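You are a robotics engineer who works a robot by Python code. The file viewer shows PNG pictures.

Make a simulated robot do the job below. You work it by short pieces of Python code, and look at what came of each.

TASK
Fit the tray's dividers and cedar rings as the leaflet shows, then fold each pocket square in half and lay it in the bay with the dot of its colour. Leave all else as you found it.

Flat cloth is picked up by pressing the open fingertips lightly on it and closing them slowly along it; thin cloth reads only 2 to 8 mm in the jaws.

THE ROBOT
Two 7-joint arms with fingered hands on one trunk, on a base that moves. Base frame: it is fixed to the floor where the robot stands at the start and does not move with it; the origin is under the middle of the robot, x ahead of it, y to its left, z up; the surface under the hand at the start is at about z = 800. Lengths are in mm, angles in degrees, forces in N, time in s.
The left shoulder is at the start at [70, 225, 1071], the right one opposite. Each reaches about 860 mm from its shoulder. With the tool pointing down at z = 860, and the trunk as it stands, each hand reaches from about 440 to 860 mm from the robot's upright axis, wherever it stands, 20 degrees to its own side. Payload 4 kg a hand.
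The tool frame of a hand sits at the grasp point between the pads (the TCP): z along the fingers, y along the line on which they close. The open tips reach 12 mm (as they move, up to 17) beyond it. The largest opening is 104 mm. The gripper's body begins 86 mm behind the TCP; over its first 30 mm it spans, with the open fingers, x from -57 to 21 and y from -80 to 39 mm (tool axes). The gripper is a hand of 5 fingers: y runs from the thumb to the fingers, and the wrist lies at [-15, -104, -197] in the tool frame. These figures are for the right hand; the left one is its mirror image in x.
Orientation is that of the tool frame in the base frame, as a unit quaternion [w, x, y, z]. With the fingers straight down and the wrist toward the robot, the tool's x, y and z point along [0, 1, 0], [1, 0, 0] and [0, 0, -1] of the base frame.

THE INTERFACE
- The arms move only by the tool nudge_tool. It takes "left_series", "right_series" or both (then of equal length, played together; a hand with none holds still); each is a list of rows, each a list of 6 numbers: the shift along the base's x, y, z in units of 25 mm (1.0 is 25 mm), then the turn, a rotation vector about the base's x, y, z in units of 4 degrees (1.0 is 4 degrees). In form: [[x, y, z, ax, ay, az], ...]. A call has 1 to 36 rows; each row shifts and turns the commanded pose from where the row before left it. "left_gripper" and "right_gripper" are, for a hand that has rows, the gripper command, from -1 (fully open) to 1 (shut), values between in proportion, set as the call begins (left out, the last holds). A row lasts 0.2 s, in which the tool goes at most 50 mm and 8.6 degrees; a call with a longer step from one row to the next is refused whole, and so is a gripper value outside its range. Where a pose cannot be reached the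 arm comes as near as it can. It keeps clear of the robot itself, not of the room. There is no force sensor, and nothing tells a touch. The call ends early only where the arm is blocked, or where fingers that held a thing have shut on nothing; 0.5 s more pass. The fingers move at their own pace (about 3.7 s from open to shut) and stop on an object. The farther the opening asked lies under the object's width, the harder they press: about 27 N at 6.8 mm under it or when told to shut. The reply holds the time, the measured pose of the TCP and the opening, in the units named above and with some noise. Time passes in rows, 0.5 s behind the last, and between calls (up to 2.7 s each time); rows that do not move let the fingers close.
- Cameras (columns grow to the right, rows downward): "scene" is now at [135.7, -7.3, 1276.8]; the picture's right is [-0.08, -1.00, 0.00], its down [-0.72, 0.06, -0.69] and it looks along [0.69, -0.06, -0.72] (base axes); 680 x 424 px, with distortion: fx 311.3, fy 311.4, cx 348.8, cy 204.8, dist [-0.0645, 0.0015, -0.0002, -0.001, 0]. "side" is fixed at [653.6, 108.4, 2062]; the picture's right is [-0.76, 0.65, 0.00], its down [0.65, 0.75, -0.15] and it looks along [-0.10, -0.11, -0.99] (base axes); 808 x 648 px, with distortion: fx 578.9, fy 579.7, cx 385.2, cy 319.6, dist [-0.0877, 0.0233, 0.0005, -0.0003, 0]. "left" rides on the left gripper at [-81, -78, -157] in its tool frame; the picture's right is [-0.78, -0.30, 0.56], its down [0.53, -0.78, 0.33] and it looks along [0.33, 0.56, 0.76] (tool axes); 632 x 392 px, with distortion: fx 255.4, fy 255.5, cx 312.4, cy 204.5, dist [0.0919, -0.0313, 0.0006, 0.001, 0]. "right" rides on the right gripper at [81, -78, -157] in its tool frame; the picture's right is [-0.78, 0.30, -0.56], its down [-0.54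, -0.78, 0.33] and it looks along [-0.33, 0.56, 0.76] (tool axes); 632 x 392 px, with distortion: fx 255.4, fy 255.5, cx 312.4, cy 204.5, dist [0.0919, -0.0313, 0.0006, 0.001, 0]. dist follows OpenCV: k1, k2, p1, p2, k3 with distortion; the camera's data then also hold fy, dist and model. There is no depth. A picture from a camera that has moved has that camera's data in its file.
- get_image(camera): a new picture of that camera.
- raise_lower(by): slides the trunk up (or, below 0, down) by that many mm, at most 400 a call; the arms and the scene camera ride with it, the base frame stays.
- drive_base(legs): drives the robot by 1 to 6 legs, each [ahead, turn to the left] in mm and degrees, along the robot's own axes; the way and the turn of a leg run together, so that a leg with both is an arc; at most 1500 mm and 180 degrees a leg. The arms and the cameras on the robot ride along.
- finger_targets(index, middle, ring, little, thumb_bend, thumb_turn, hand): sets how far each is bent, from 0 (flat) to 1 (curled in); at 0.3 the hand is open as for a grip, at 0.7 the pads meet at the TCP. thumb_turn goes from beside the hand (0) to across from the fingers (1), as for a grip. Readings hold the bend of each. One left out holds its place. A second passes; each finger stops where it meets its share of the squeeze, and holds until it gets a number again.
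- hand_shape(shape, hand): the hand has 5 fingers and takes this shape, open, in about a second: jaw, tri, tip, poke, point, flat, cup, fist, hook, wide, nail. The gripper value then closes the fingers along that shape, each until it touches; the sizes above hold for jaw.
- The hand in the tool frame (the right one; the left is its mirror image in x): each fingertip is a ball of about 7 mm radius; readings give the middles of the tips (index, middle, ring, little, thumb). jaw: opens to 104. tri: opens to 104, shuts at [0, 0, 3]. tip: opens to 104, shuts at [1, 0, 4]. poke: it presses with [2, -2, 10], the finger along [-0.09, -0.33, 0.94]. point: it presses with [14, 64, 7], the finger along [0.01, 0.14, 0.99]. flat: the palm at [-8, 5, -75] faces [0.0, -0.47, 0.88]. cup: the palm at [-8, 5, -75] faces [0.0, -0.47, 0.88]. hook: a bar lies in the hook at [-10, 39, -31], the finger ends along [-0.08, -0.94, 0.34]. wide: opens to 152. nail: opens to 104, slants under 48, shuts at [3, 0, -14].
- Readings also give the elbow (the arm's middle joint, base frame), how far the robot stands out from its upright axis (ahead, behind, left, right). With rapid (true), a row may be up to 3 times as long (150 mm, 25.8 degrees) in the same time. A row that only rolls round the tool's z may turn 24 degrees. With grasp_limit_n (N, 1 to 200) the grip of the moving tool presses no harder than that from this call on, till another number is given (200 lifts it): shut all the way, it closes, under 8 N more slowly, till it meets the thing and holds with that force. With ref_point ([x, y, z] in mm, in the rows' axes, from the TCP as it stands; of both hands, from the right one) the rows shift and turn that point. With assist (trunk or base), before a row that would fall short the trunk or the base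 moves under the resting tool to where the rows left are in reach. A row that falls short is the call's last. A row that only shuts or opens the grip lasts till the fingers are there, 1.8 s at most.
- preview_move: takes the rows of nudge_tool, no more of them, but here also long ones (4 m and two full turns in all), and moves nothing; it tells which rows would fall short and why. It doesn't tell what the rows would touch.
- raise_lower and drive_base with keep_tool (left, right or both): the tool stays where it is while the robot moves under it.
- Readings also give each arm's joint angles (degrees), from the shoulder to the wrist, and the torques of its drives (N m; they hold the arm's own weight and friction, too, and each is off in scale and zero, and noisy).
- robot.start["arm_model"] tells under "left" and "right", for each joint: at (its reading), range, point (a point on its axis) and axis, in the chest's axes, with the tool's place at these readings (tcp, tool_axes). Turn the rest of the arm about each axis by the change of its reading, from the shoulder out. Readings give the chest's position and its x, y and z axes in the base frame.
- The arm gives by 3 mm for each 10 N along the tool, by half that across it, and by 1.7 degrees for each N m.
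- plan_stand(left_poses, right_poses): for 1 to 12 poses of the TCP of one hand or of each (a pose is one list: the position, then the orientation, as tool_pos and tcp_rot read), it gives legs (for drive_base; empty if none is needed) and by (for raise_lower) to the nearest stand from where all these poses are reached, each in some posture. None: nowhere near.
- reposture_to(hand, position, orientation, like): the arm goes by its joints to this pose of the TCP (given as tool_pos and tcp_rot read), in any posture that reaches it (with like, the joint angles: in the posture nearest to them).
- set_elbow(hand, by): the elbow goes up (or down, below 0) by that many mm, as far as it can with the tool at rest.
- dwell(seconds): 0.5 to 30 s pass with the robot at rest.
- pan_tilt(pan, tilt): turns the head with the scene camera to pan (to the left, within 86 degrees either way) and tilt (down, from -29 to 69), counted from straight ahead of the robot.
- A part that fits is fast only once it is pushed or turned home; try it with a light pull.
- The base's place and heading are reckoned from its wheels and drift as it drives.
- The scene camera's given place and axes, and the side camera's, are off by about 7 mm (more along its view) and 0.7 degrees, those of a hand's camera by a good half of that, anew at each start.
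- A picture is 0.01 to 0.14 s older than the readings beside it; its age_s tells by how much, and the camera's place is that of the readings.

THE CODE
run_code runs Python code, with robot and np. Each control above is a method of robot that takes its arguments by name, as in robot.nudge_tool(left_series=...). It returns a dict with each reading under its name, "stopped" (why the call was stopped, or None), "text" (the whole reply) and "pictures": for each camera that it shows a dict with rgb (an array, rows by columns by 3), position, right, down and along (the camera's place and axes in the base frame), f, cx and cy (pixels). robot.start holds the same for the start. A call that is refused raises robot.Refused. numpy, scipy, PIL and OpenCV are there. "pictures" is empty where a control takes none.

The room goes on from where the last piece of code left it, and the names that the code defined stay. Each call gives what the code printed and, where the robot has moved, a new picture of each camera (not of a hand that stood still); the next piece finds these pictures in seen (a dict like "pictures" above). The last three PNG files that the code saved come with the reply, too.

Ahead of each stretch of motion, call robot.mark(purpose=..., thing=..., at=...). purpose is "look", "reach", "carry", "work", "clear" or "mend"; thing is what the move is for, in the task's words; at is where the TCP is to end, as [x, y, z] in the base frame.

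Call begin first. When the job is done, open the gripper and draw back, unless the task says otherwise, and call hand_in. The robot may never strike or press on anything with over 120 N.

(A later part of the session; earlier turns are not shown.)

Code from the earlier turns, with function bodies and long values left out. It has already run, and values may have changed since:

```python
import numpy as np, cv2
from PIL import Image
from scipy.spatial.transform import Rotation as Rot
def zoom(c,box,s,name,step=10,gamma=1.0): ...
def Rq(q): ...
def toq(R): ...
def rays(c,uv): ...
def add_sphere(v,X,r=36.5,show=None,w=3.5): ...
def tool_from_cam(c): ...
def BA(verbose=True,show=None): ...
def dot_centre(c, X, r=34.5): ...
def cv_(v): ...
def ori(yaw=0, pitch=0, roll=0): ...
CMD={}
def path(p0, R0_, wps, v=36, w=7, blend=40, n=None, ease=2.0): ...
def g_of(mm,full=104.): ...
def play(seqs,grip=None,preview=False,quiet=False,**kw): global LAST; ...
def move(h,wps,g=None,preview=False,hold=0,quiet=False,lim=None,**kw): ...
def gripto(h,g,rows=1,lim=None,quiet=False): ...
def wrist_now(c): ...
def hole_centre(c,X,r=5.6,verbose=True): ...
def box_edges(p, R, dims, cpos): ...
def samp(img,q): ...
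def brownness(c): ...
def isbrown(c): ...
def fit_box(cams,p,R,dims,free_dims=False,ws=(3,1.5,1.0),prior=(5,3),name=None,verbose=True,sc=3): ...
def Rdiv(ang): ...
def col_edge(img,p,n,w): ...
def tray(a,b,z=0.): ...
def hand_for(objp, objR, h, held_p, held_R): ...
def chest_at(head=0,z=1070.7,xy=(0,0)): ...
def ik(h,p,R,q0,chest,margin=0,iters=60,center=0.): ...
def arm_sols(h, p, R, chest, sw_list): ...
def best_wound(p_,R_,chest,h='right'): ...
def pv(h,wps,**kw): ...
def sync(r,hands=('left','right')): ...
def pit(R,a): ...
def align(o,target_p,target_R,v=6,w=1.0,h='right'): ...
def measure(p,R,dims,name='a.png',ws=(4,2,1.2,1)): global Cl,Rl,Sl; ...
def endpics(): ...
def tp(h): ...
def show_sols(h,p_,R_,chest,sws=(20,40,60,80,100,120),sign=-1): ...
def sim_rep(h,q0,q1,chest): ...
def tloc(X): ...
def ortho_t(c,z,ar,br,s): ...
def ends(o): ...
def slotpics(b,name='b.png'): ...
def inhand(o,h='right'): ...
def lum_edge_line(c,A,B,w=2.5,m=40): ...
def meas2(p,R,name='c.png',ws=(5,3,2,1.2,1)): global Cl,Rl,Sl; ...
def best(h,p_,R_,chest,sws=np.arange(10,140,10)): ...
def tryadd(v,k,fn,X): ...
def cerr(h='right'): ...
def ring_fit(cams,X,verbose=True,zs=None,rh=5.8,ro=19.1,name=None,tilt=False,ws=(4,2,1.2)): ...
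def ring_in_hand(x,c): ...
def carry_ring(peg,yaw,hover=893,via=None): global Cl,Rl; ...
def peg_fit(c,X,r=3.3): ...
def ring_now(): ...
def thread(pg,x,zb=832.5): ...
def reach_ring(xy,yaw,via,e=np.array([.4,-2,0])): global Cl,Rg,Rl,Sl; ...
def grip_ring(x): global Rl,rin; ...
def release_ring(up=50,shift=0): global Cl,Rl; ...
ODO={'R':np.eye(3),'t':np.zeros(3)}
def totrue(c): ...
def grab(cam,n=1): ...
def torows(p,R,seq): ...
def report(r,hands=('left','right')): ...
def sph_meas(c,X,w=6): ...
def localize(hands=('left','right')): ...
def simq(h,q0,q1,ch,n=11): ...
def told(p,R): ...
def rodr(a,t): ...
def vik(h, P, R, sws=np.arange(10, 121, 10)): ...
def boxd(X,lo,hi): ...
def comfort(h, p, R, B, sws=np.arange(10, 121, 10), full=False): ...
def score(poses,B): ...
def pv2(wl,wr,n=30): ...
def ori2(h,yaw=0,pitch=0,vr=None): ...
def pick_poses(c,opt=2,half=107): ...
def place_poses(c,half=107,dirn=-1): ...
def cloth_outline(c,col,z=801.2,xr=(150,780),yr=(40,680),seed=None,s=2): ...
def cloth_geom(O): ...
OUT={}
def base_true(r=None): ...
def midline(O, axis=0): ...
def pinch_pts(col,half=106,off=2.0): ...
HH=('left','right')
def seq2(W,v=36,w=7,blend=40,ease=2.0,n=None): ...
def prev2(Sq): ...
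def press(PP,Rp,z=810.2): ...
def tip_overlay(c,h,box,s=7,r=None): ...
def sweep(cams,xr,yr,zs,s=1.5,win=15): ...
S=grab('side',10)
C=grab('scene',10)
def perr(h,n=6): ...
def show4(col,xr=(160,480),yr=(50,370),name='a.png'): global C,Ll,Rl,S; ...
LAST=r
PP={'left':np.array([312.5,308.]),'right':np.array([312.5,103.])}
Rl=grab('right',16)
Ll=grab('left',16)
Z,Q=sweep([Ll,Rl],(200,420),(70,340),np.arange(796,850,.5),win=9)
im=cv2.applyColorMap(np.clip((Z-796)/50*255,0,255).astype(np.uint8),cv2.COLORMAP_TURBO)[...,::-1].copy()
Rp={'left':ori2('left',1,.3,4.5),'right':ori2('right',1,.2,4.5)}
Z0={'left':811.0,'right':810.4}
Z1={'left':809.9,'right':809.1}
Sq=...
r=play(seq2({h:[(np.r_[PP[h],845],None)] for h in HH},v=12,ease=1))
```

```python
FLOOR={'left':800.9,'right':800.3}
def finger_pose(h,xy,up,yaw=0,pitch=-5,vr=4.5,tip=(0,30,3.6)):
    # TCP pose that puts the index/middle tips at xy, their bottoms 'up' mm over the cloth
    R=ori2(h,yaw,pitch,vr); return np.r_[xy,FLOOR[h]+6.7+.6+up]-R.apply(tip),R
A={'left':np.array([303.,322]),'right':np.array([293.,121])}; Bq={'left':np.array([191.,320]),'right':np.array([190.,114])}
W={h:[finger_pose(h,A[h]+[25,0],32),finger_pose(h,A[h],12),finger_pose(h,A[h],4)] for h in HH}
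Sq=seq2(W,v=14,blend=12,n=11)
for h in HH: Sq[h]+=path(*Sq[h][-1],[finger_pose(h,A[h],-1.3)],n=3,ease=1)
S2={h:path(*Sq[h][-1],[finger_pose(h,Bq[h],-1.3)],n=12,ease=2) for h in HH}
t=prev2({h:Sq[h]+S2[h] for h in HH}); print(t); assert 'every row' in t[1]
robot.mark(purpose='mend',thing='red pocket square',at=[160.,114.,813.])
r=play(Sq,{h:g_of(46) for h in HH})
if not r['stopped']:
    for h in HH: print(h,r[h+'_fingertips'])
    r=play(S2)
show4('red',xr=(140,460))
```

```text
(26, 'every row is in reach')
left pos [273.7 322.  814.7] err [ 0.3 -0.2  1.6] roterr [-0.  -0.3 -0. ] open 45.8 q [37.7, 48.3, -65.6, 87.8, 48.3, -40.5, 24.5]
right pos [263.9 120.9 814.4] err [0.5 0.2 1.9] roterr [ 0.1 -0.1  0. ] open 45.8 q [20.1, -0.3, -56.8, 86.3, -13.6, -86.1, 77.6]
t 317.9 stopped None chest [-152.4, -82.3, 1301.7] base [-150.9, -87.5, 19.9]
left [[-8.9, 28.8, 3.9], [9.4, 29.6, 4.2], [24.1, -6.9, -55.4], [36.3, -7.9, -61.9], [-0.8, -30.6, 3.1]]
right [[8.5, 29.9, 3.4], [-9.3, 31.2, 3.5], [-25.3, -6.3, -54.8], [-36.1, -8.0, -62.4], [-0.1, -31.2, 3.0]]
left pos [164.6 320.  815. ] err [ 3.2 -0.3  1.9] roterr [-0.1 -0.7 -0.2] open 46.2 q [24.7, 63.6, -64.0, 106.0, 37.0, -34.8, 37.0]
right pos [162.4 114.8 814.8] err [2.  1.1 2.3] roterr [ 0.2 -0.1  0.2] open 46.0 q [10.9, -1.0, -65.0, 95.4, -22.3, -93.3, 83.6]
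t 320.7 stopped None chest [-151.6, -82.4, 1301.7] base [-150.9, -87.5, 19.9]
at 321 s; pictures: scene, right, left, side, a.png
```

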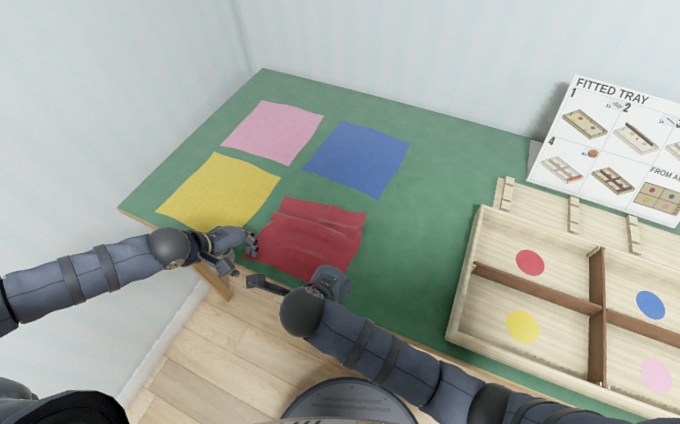

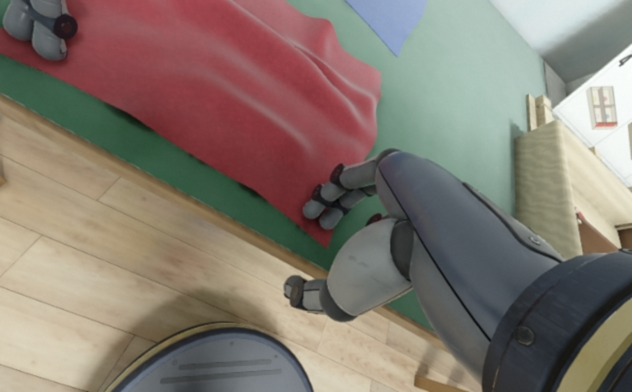

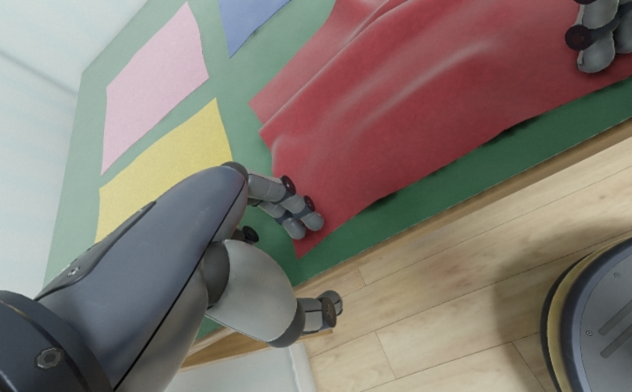

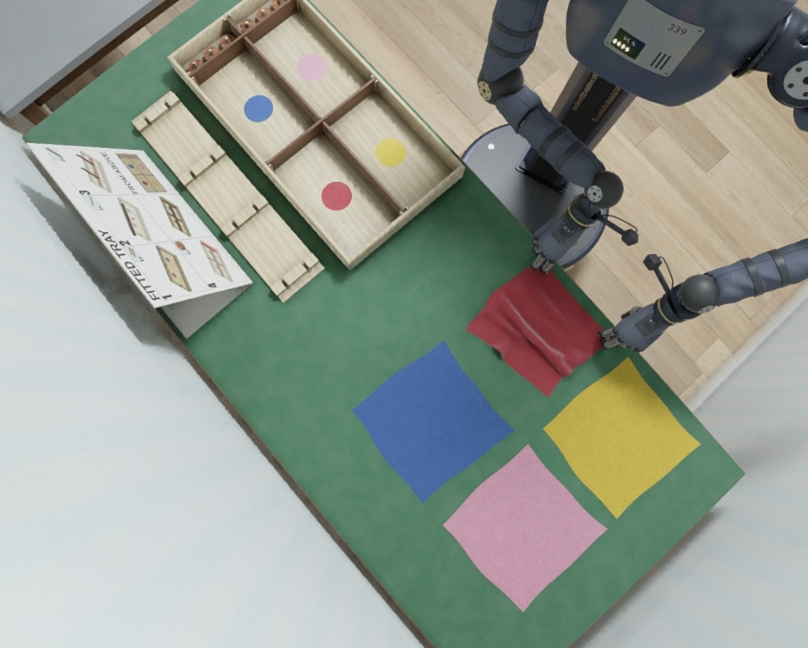

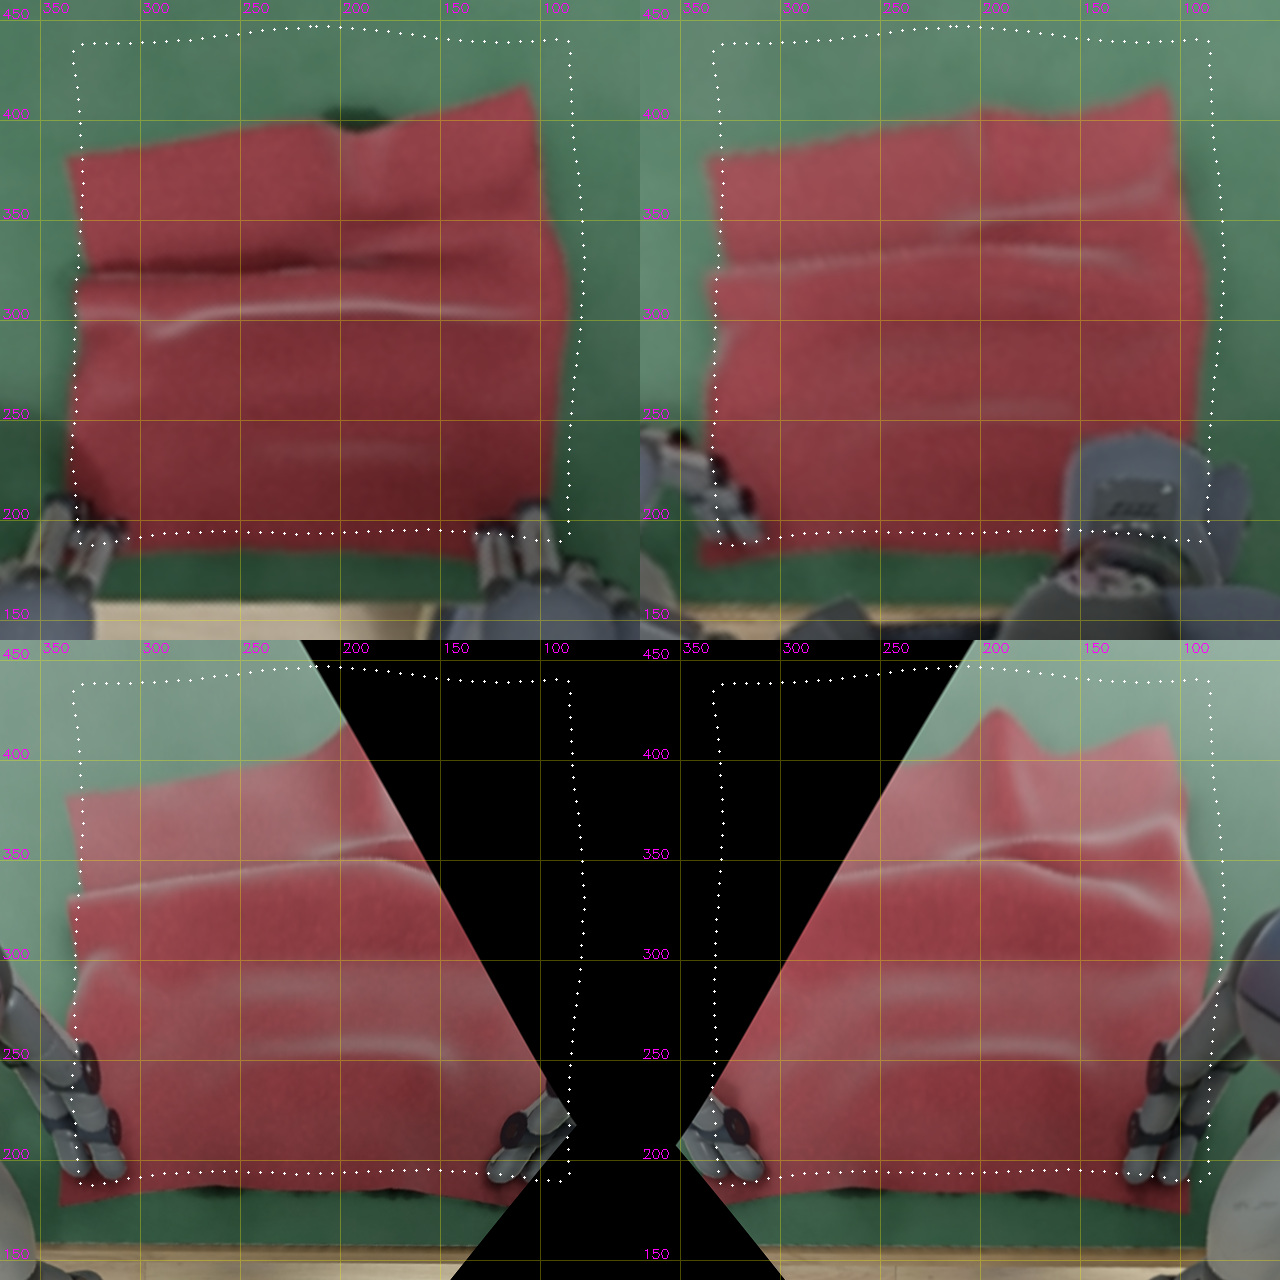

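```python
A0={'left':np.array([194.,320]),'right':np.array([192.,115])}
A={'left':np.array([363.,316]),'right':np.array([396.,124])}; Bq={'left':np.array([419.,314]),'right':np.array([420.,105])}
fp=lambda h,xy,up,pt=-17:finger_pose(h,xy,up,pitch=pt,vr=6)
W={h:[finger_pose(h,A0[h],14),fp(h,A0[h]+[35,0],36,-9),fp(h,A[h]-[25,0],36),fp(h,A[h],14),fp(h,A[h],4)] for h in HH}
Sq=seq2(W,v=28,blend=20,n=12)
for h in HH: Sq[h]+=path(*Sq[h][-1],[fp(h,A[h],-1.0)],n=3,ease=1)
S2={h:path(*Sq[h][-1],[fp(h,Bq[h],-1.0)],n=8,ease=2) for h in HH}
for h in HH: S2[h]+=path(*S2[h][-1],[fp(h,Bq[h],12),fp(h,Bq[h]-[15,0],32,-12)],n=4,blend=10)
t=prev2({h:Sq[h]+S2[h] for h in HH}); print(t); assert 'every row' in t[1]
robot.mark(purpose='mend',thing='red pocket square',at=[390.,105.,820.])
r=play({h:Sq[h]+S2[h] for h in HH})
show4('red')
```

```text
(27, 'every row is in reach')
left pos [375.8 314.3 849.3] err [ 0.4 -0.  -0.6] roterr [ 0.1 -0.2  0. ] open 47.1 q [52.9, 31.3, -66.5, 63.7, 61.9, -52.7, 11.4]
right pos [377.  105.1 849.5] err [0.6 0.5 0.2] roterr [ 0.1  0.1 -0. ] open 46.2 q [32.7, 2.3, -45.7, 76.9, 4.5, -82.9, 65.9]
t 326.5 stopped None chest [-151.2, -81.9, 1302.4] base [-150.9, -87.5, 19.9]
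at 326 s; pictures: scene, right, left, side, a.png
```

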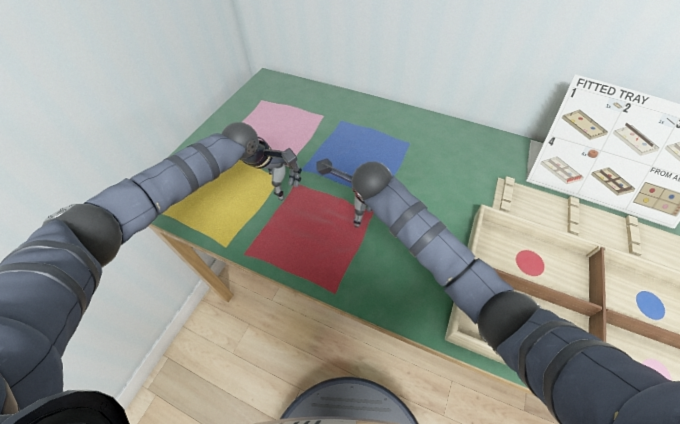

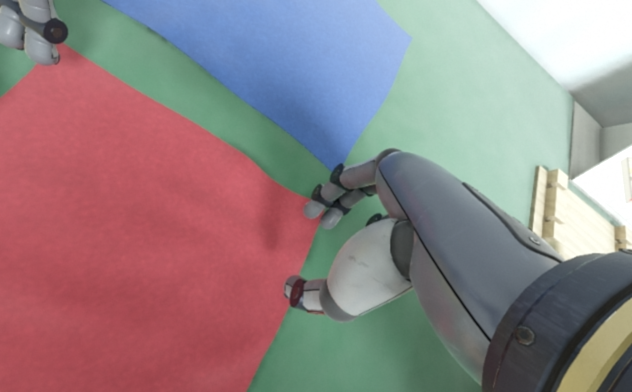

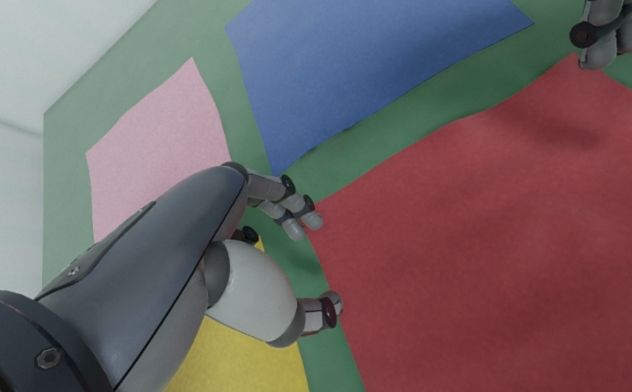

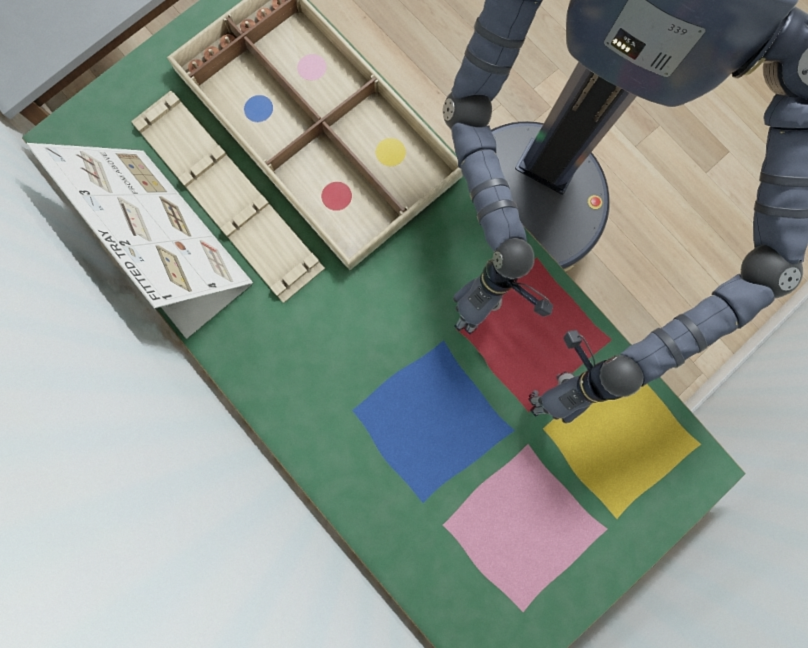

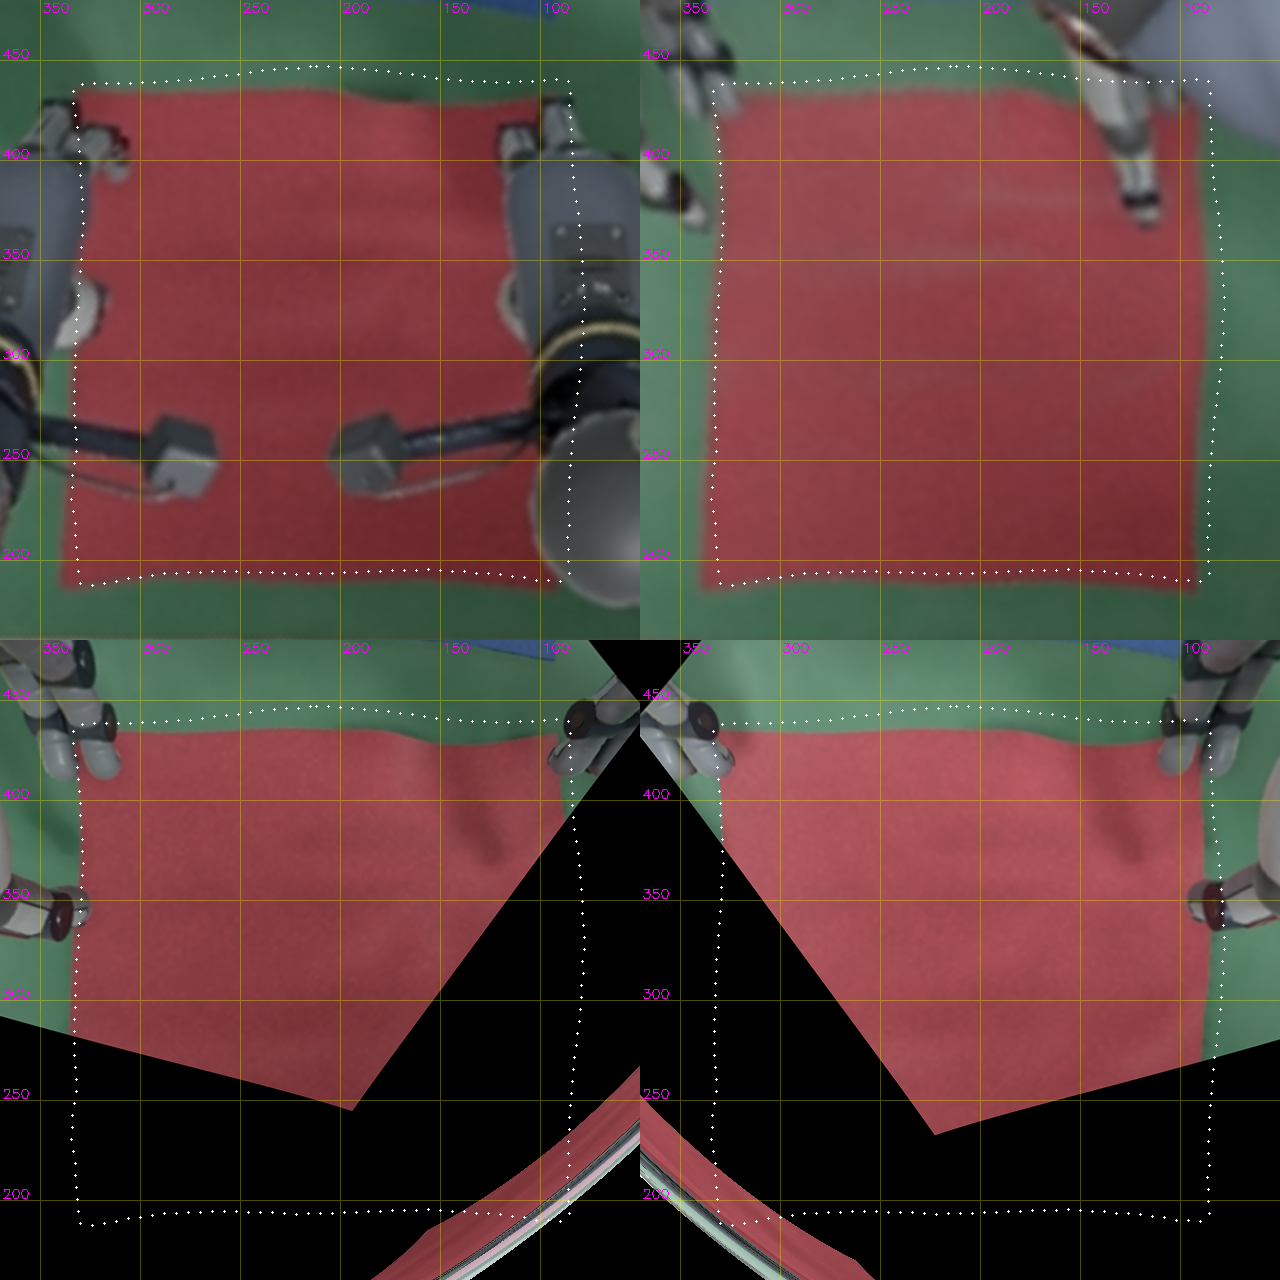

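```python
O=cloth_outline(C,'red',seed=(250,210)); OUT['red']=O
Rflat,Lflat=grab('right',16),grab('left',16)
PP={'left':np.array([311.,311.5]),'right':np.array([310.5,109.])}
VR=2.5
Rp={'left':ori2('left',0,.2),'right':ori2('right',0,0)}; ZP={'left':809.9,'right':809.2}
robot.mark(purpose='reach',thing='red pocket square',at=[310.5,109.,811.])
Sq=seq2({h:[(np.r_[PP[h]+[8,0],835],Rp[h]),(np.r_[PP[h],817],Rp[h])] for h in HH},v=20,blend=14,ease=1.5)
for h in HH: Sq[h]+=path(*Sq[h][-1],[(np.r_[PP[h],ZP[h]],None)],ease=1,n=3)
r=play(Sq,{h:g_of(50) for h in HH})
def tips_world(h,r=None):
    r=r or LAST; p=ODO['R']@np.array(r[h+'_tool_pos'])+ODO['t'];R=Rot.from_matrix(ODO['R'])*Rq(r[h+'_tcp_rot']); T=p+R.apply(np.array(r[h+'_fingertips'])[[0,1,4]]); T[:,2]-=[6.7,6.7,8]; return T.round(1).tolist()
for h in HH: print(h,perr(h,3),tips_world(h),r[h+'_joint torques'])
```

```text
left pos [311.  311.4 811.9] err [-0.  -0.1  2. ] roterr [-0.1 -0.1 -0.2] open 49.9 q [38.2, 43.5, -65.3, 83.8, 41.2, -37.4, 27.3]
right pos [311.  108.7 811.6] err [ 0.5 -0.3  2.4] roterr [ 0.  -0.1 -0. ] open 49.2 q [24.2, 1.8, -57.9, 82.2, -14.2, -83.0, 78.1]
t 328.5 stopped None chest [-152.6, -82.6, 1301.7] base [-150.9, -87.5, 19.9]
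left (array([ 0.04, -0.04,  2.28]), array([-0.11, -0.11, -0.08])) [[343.1, 303.3, 801.6], [343.0, 320.7, 802.0], [278.5, 311.0, 801.1]] [10.58, 2.78, 4.42, 2.34, -0.12, 0.36, -0.22]
right (array([ 0.65, -0.19,  1.99]), array([ 0.04, -0.18,  0.02])) [[343.2, 118.0, 801.7], [343.2, 100.1, 800.6], [278.1, 108.5, 800.2]] [6.16, -5.86, 3.63, 5.12, -0.28, 0.07, 0.08]
at 329 s; pictures: scene, right, left, side
```

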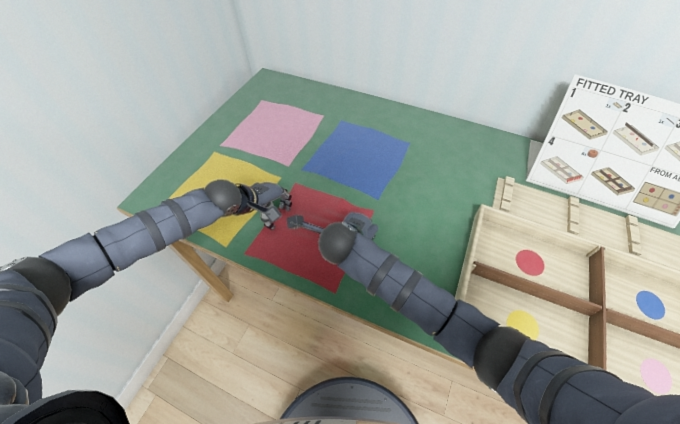

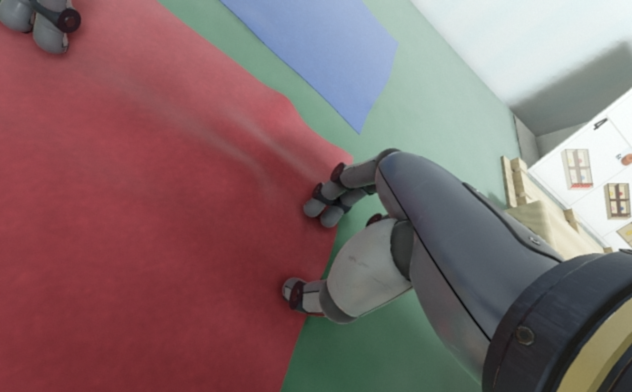

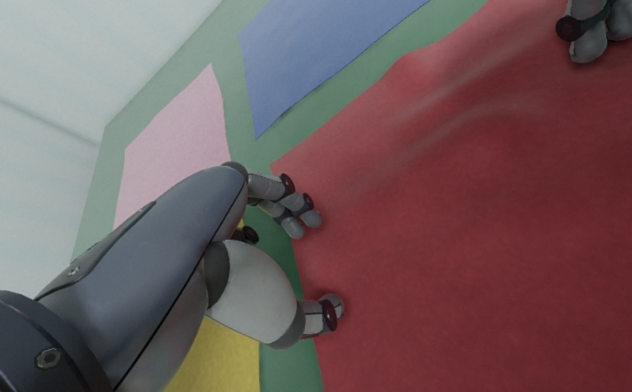

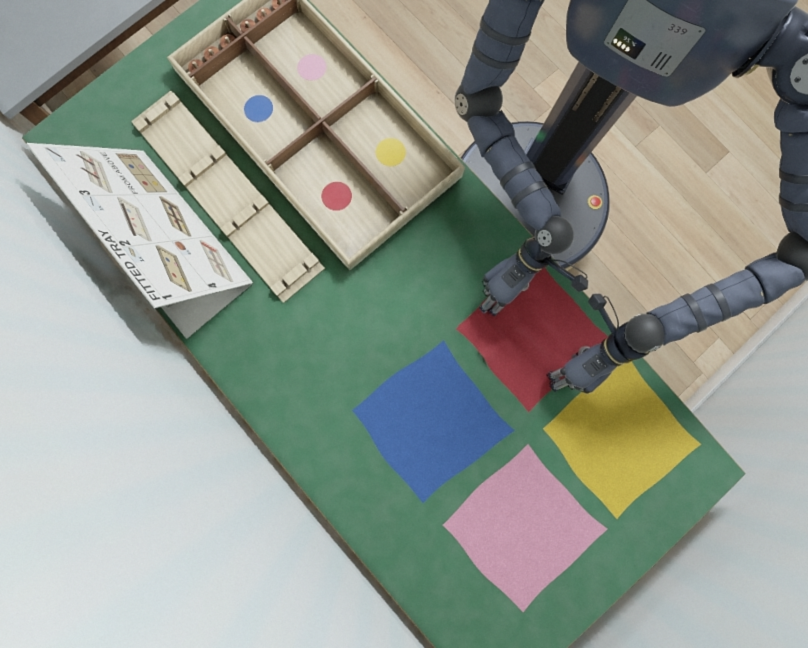

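```python
robot.mark(purpose='work',thing='red pocket square',at=[286.,109.,811.])
def sweep_close(PP,yaw,pit,ZP,back=25,n=9,hold=3,**kw):
    d=np.array([np.cos(np.radians(yaw)),np.sin(np.radians(yaw))])
    Sq={h:[(np.r_[PP[h]-d*back*min(1,(i+1)/n),ZP[h]],ori2(h,yaw,pit[h])) for i in range(n+hold)] for h in HH}
    r=play(Sq,{h:1 for h in HH},**kw)
    for h in HH: print(h,tips_world(h),r[h+'_fingertips'])
    return r
r=sweep_close(PP,0,{'left':-.5,'right':-.3},ZP)
show4('red')
Image.fromarray(np.hstack([zoom(Ll,(250,170,400,320),5),zoom(Rl,(230,170,380,320),5)])).save('b.png')
```

```text
left pos [286.1 311.5 812.2] err [0.1 0.  2.3] roterr [ 0.1 -0.5 -0.2] open 22.5 q [35.4, 46.8, -64.4, 89.0, 38.6, -38.0, 29.9]
right pos [284.8 110.3 810.7] err [-0.7  1.3  1.5] roterr [ 0.2 -0.1 -0. ] open 2.1 q [21.8, 1.5, -59.1, 85.0, -16.1, -85.1, 79.2]
t 331.4 stopped None chest [-152.5, -82.2, 1301.4] base [-151.0, -87.6, 19.9]
left [[285.7, 303.3, 802.7], [334.1, 320.5, 802.2], [275.3, 310.3, 800.7]] [[-8.1, -0.4, 3.1], [9.3, 48.0, 2.9], [25.1, -7.3, -55.7], [36.3, -7.9, -61.9], [-1.1, -10.8, 3.5]]
right [[282.7, 120.0, 801.6], [304.3, 101.9, 802.8], [290.2, 105.7, 802.5]] [[9.6, -2.1, 2.9], [-8.5, 19.5, 0.7], [-25.5, -6.6, -58.0], [-36.0, -8.4, -65.1], [-4.6, 5.4, 0.0]]
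at 332 s; pictures: scene, right, left, side, a.png, b.png
```

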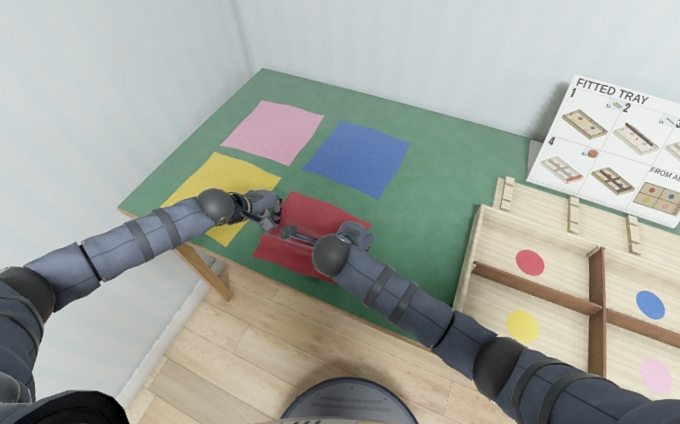

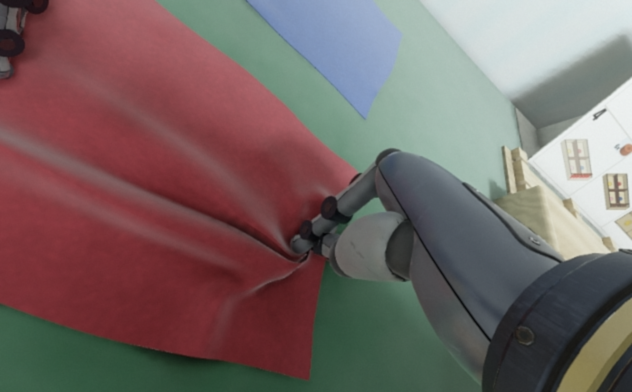

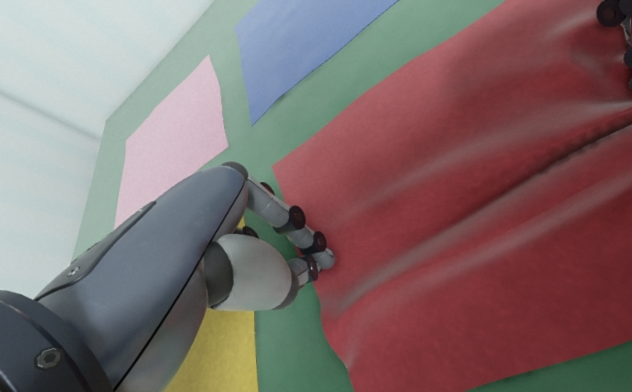

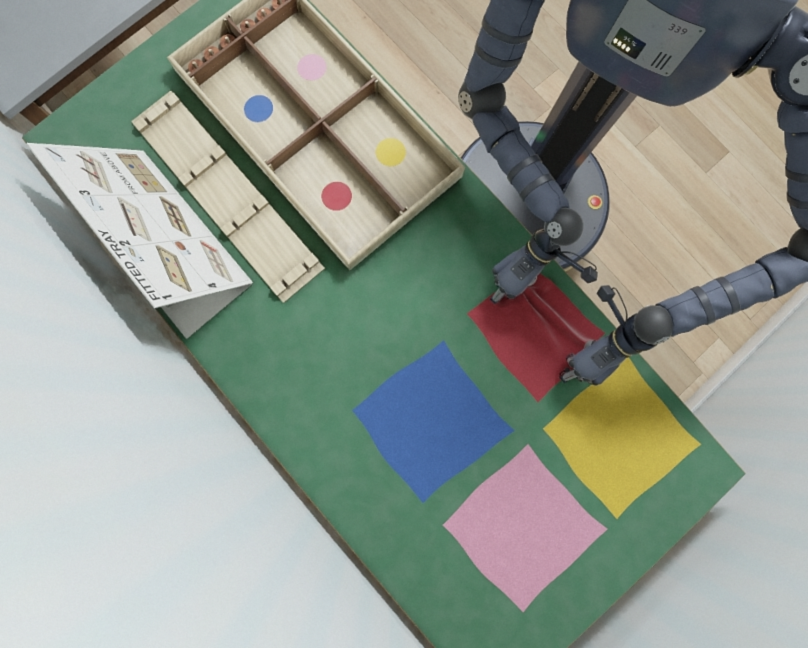

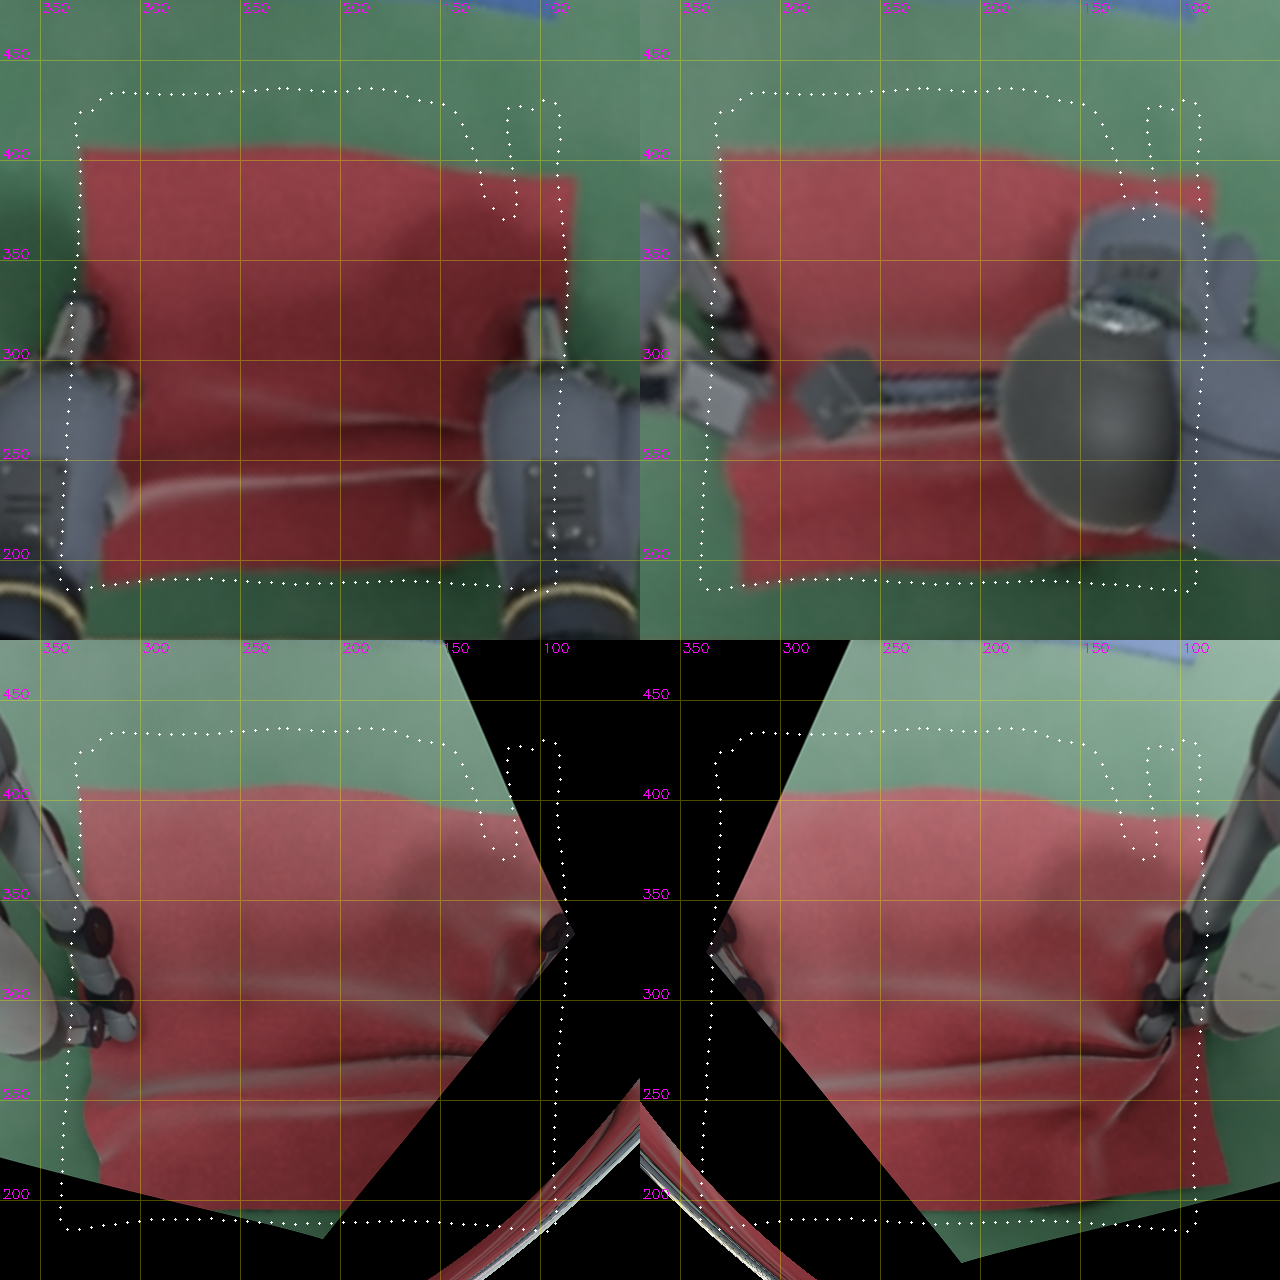

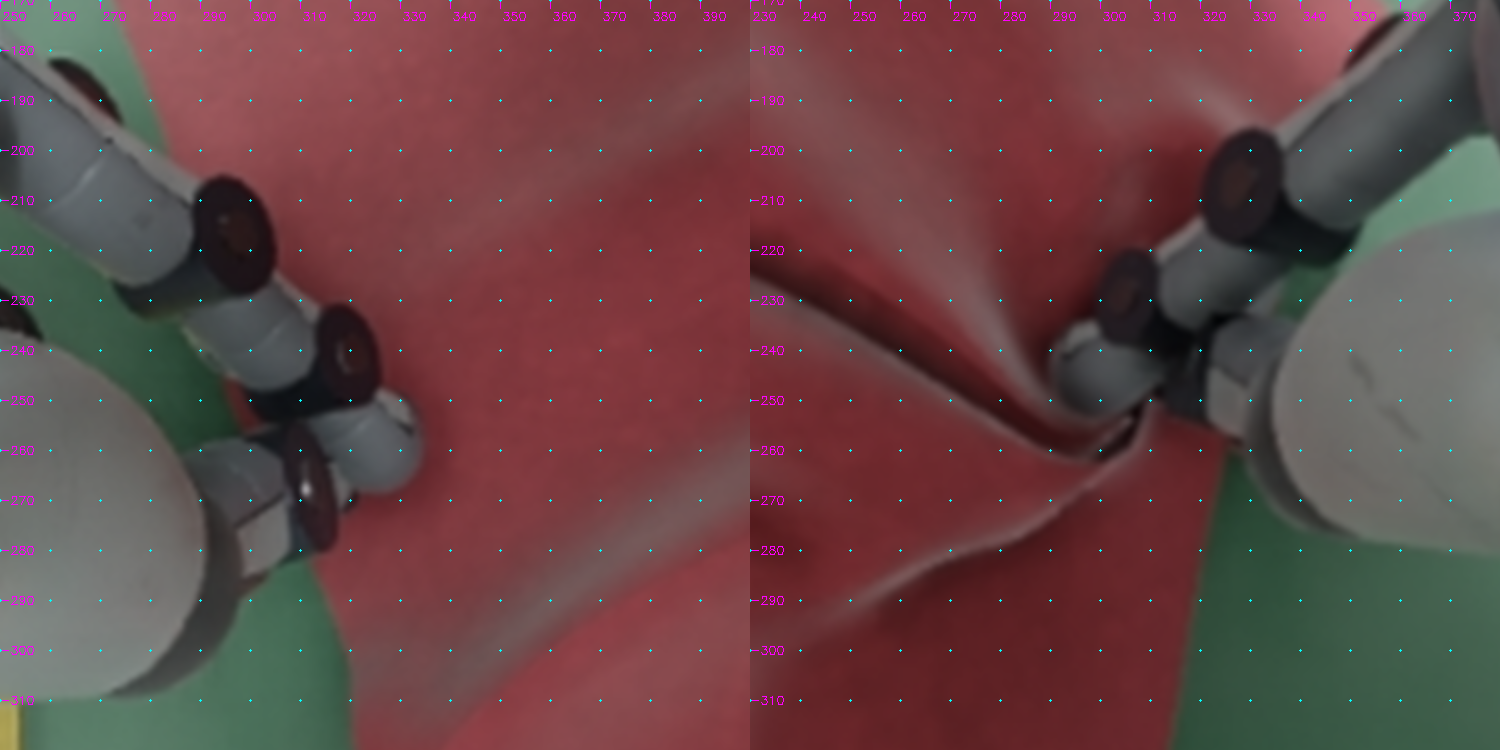

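```python
r=robot.dwell(seconds=.5); LAST=r
for h in HH: print(h,r[h+'_opening'],tips_world(h),r[h+'_fingertips'],r[h+'_bend'],perr(h,3),r[h+'_joint torques'])
Rl=grab('right',16); Ll=grab('left',16)
Z,Q=sweep([Ll,Rl],(200,420),(70,340),np.arange(796,830,.5),win=9)
im=cv2.applyColorMap(np.clip((Z-796)/30*255,0,255).astype(np.uint8),cv2.COLORMAP_TURBO)[...,::-1].copy(); im[Q<.3]=0
Image.fromarray(cv2.resize(im,None,fx=2.5,fy=2.5,interpolation=cv2.INTER_NEAREST)).save('a.png')
Image.fromarray(np.hstack([zoom(Ll,(240,150,440,392),4),zoom(Rl,(190,150,390,392),4)])).save('b.png')
```

```text
left 1.4 [[285.8, 303.3, 803.4], [310.7, 321.5, 801.6], [290.3, 315.2, 802.8]] [[-8.7, -1.3, 2.6], [9.6, 23.6, 3.8], [25.1, -7.3, -55.7], [36.3, -7.9, -61.9], [3.2, 3.2, 1.5]] [0.71, 0.58, 0.95, 0.96, 0.7, 1.0] (array([-0.33,  0.31,  0.28]), array([ 0.19, -0.37, -0.13])) [7.6, 4.26, 3.23, 2.09, -0.01, -0.43, -0.16]
right 0.5 [[283.1, 117.3, 802.5], [305.6, 100.3, 801.7], [292.2, 103.4, 803.1]] [[8.1, -1.8, 1.7], [-8.9, 20.7, 1.6], [-25.2, -4.8, -64.7], [-36.7, -4.8, -70.5], [-5.7, 7.3, -0.9]] [0.72, 0.6, 1.0, 1.0, 0.7, 1.0] (array([-0.39,  0.2 ,  0.89]), array([ 0.03, -0.1 ,  0.05])) [6.76, -4.21, 4.72, 5.32, -0.75, -0.4, -0.04]
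at 333 s; pictures: scene, left, side, a.png, b.png
```

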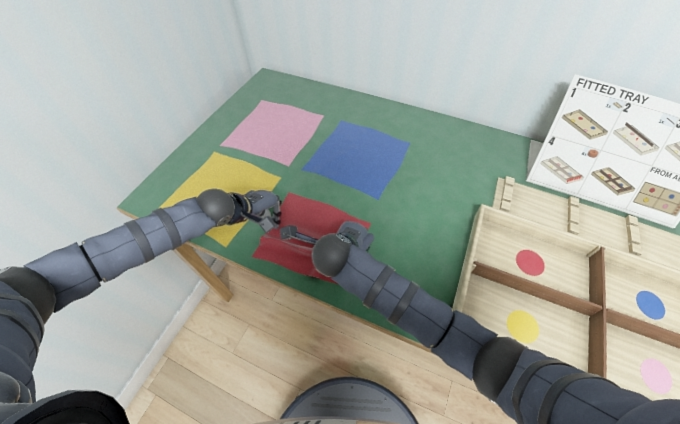

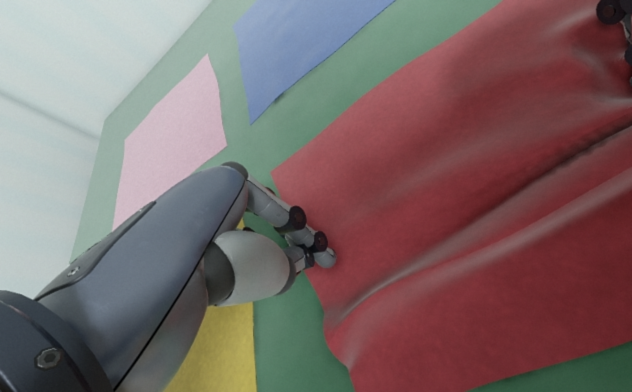

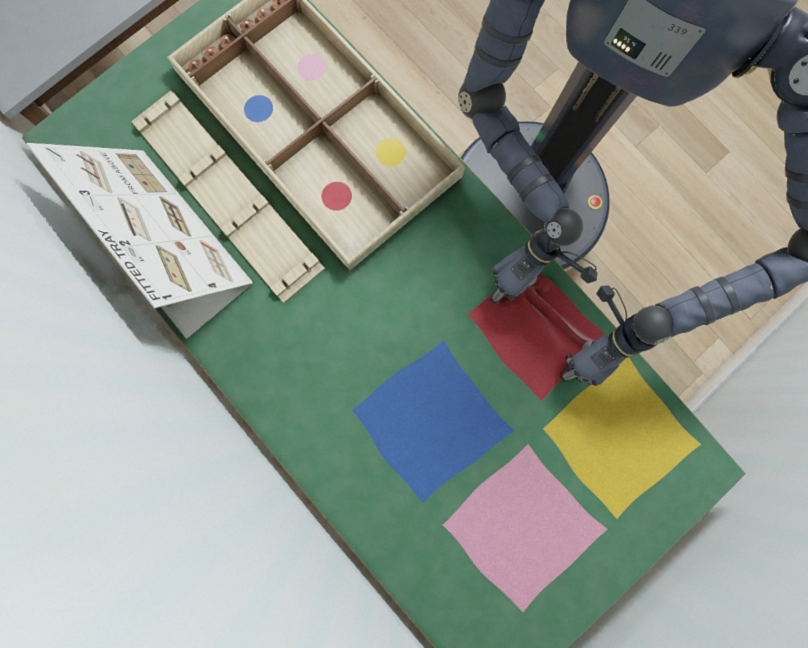

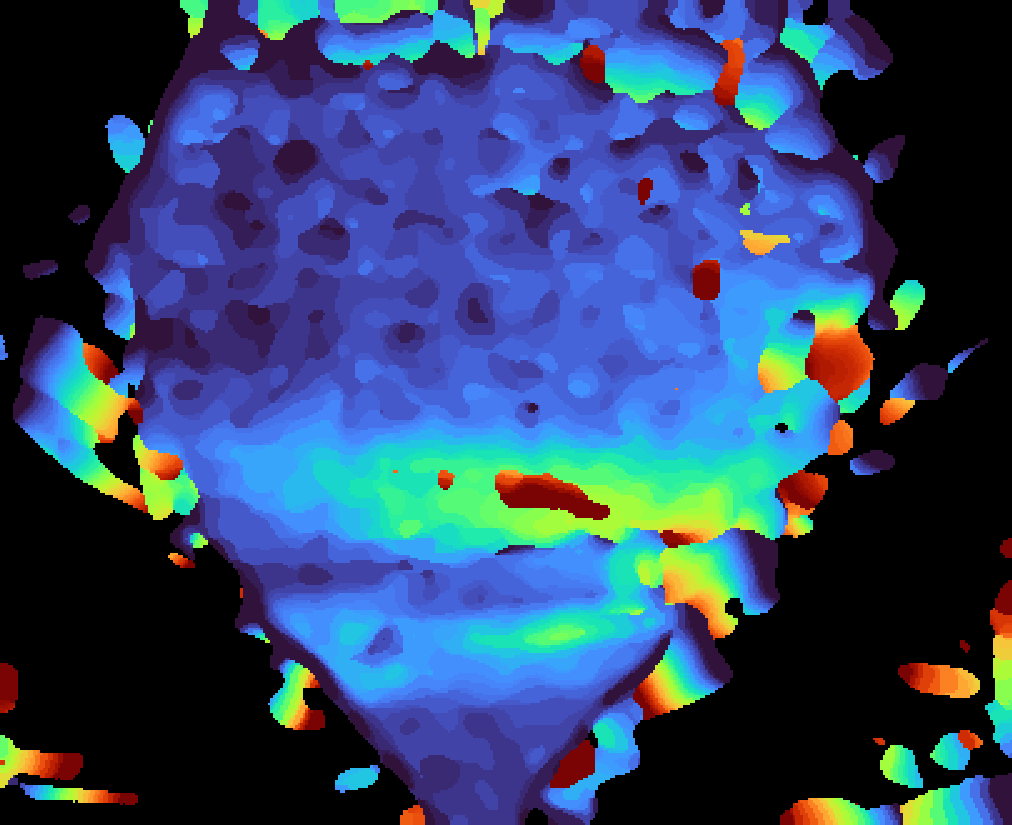

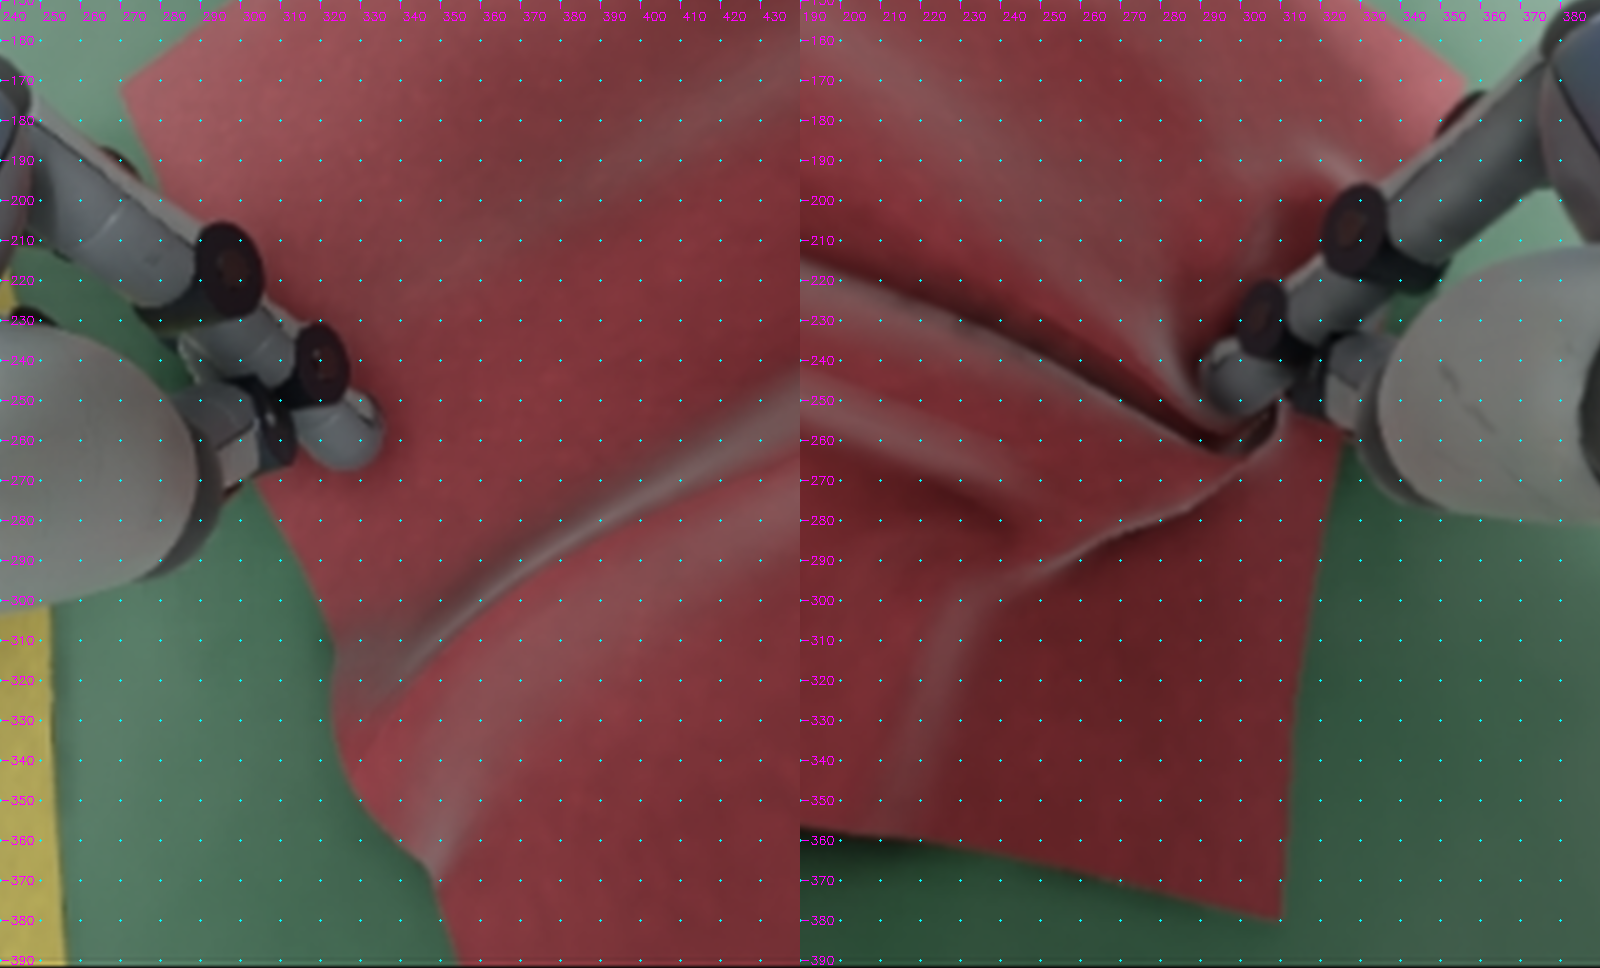

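```python
robot.mark(purpose='mend',thing='red pocket square',at=[311.,311.,811.])
h='left'; tipv=(0,32.3,3.6)
fl=lambda x_,up,pt:finger_pose(h,np.array([x_,309.]),up,pitch=pt,vr=VR,tip=tipv)
p0,R0_=CMD[h]
s=path(p0,R0_,[(p0+[0,0,7],None),fl(312,9,-12)],n=9,ease=1)+[fl(312,6,-12),fl(312,2,-12),fl(312,-1,-12)]
s+=path(*s[-1],[fl(342,-1,-10)],n=5,ease=1.5)
s+=path(*s[-1],[(np.array([310.,309,811.5]),ori2(h,0,.2))],n=3,ease=1)
r=play({h:s},{h:g_of(50)})
print(tips_world(h),r['right_opening'])
show4('red')
```

```text
left pos [308.6 309.4 812.4] err [-1.4  0.4  0.9] roterr [ 0.3 -0.  -0. ] open 51.1 q [37.7, 43.5, -65.0, 84.8, 39.7, -38.1, 28.3]
t 337.3 stopped None chest [-152.8, -82.2, 1302.0] base [-150.9, -87.5, 19.9]
[[342.8, 300.4, 801.3], [340.4, 317.9, 800.6], [275.1, 309.8, 801.4]] 0.5
at 337 s; pictures: scene, left, side, a.png
```

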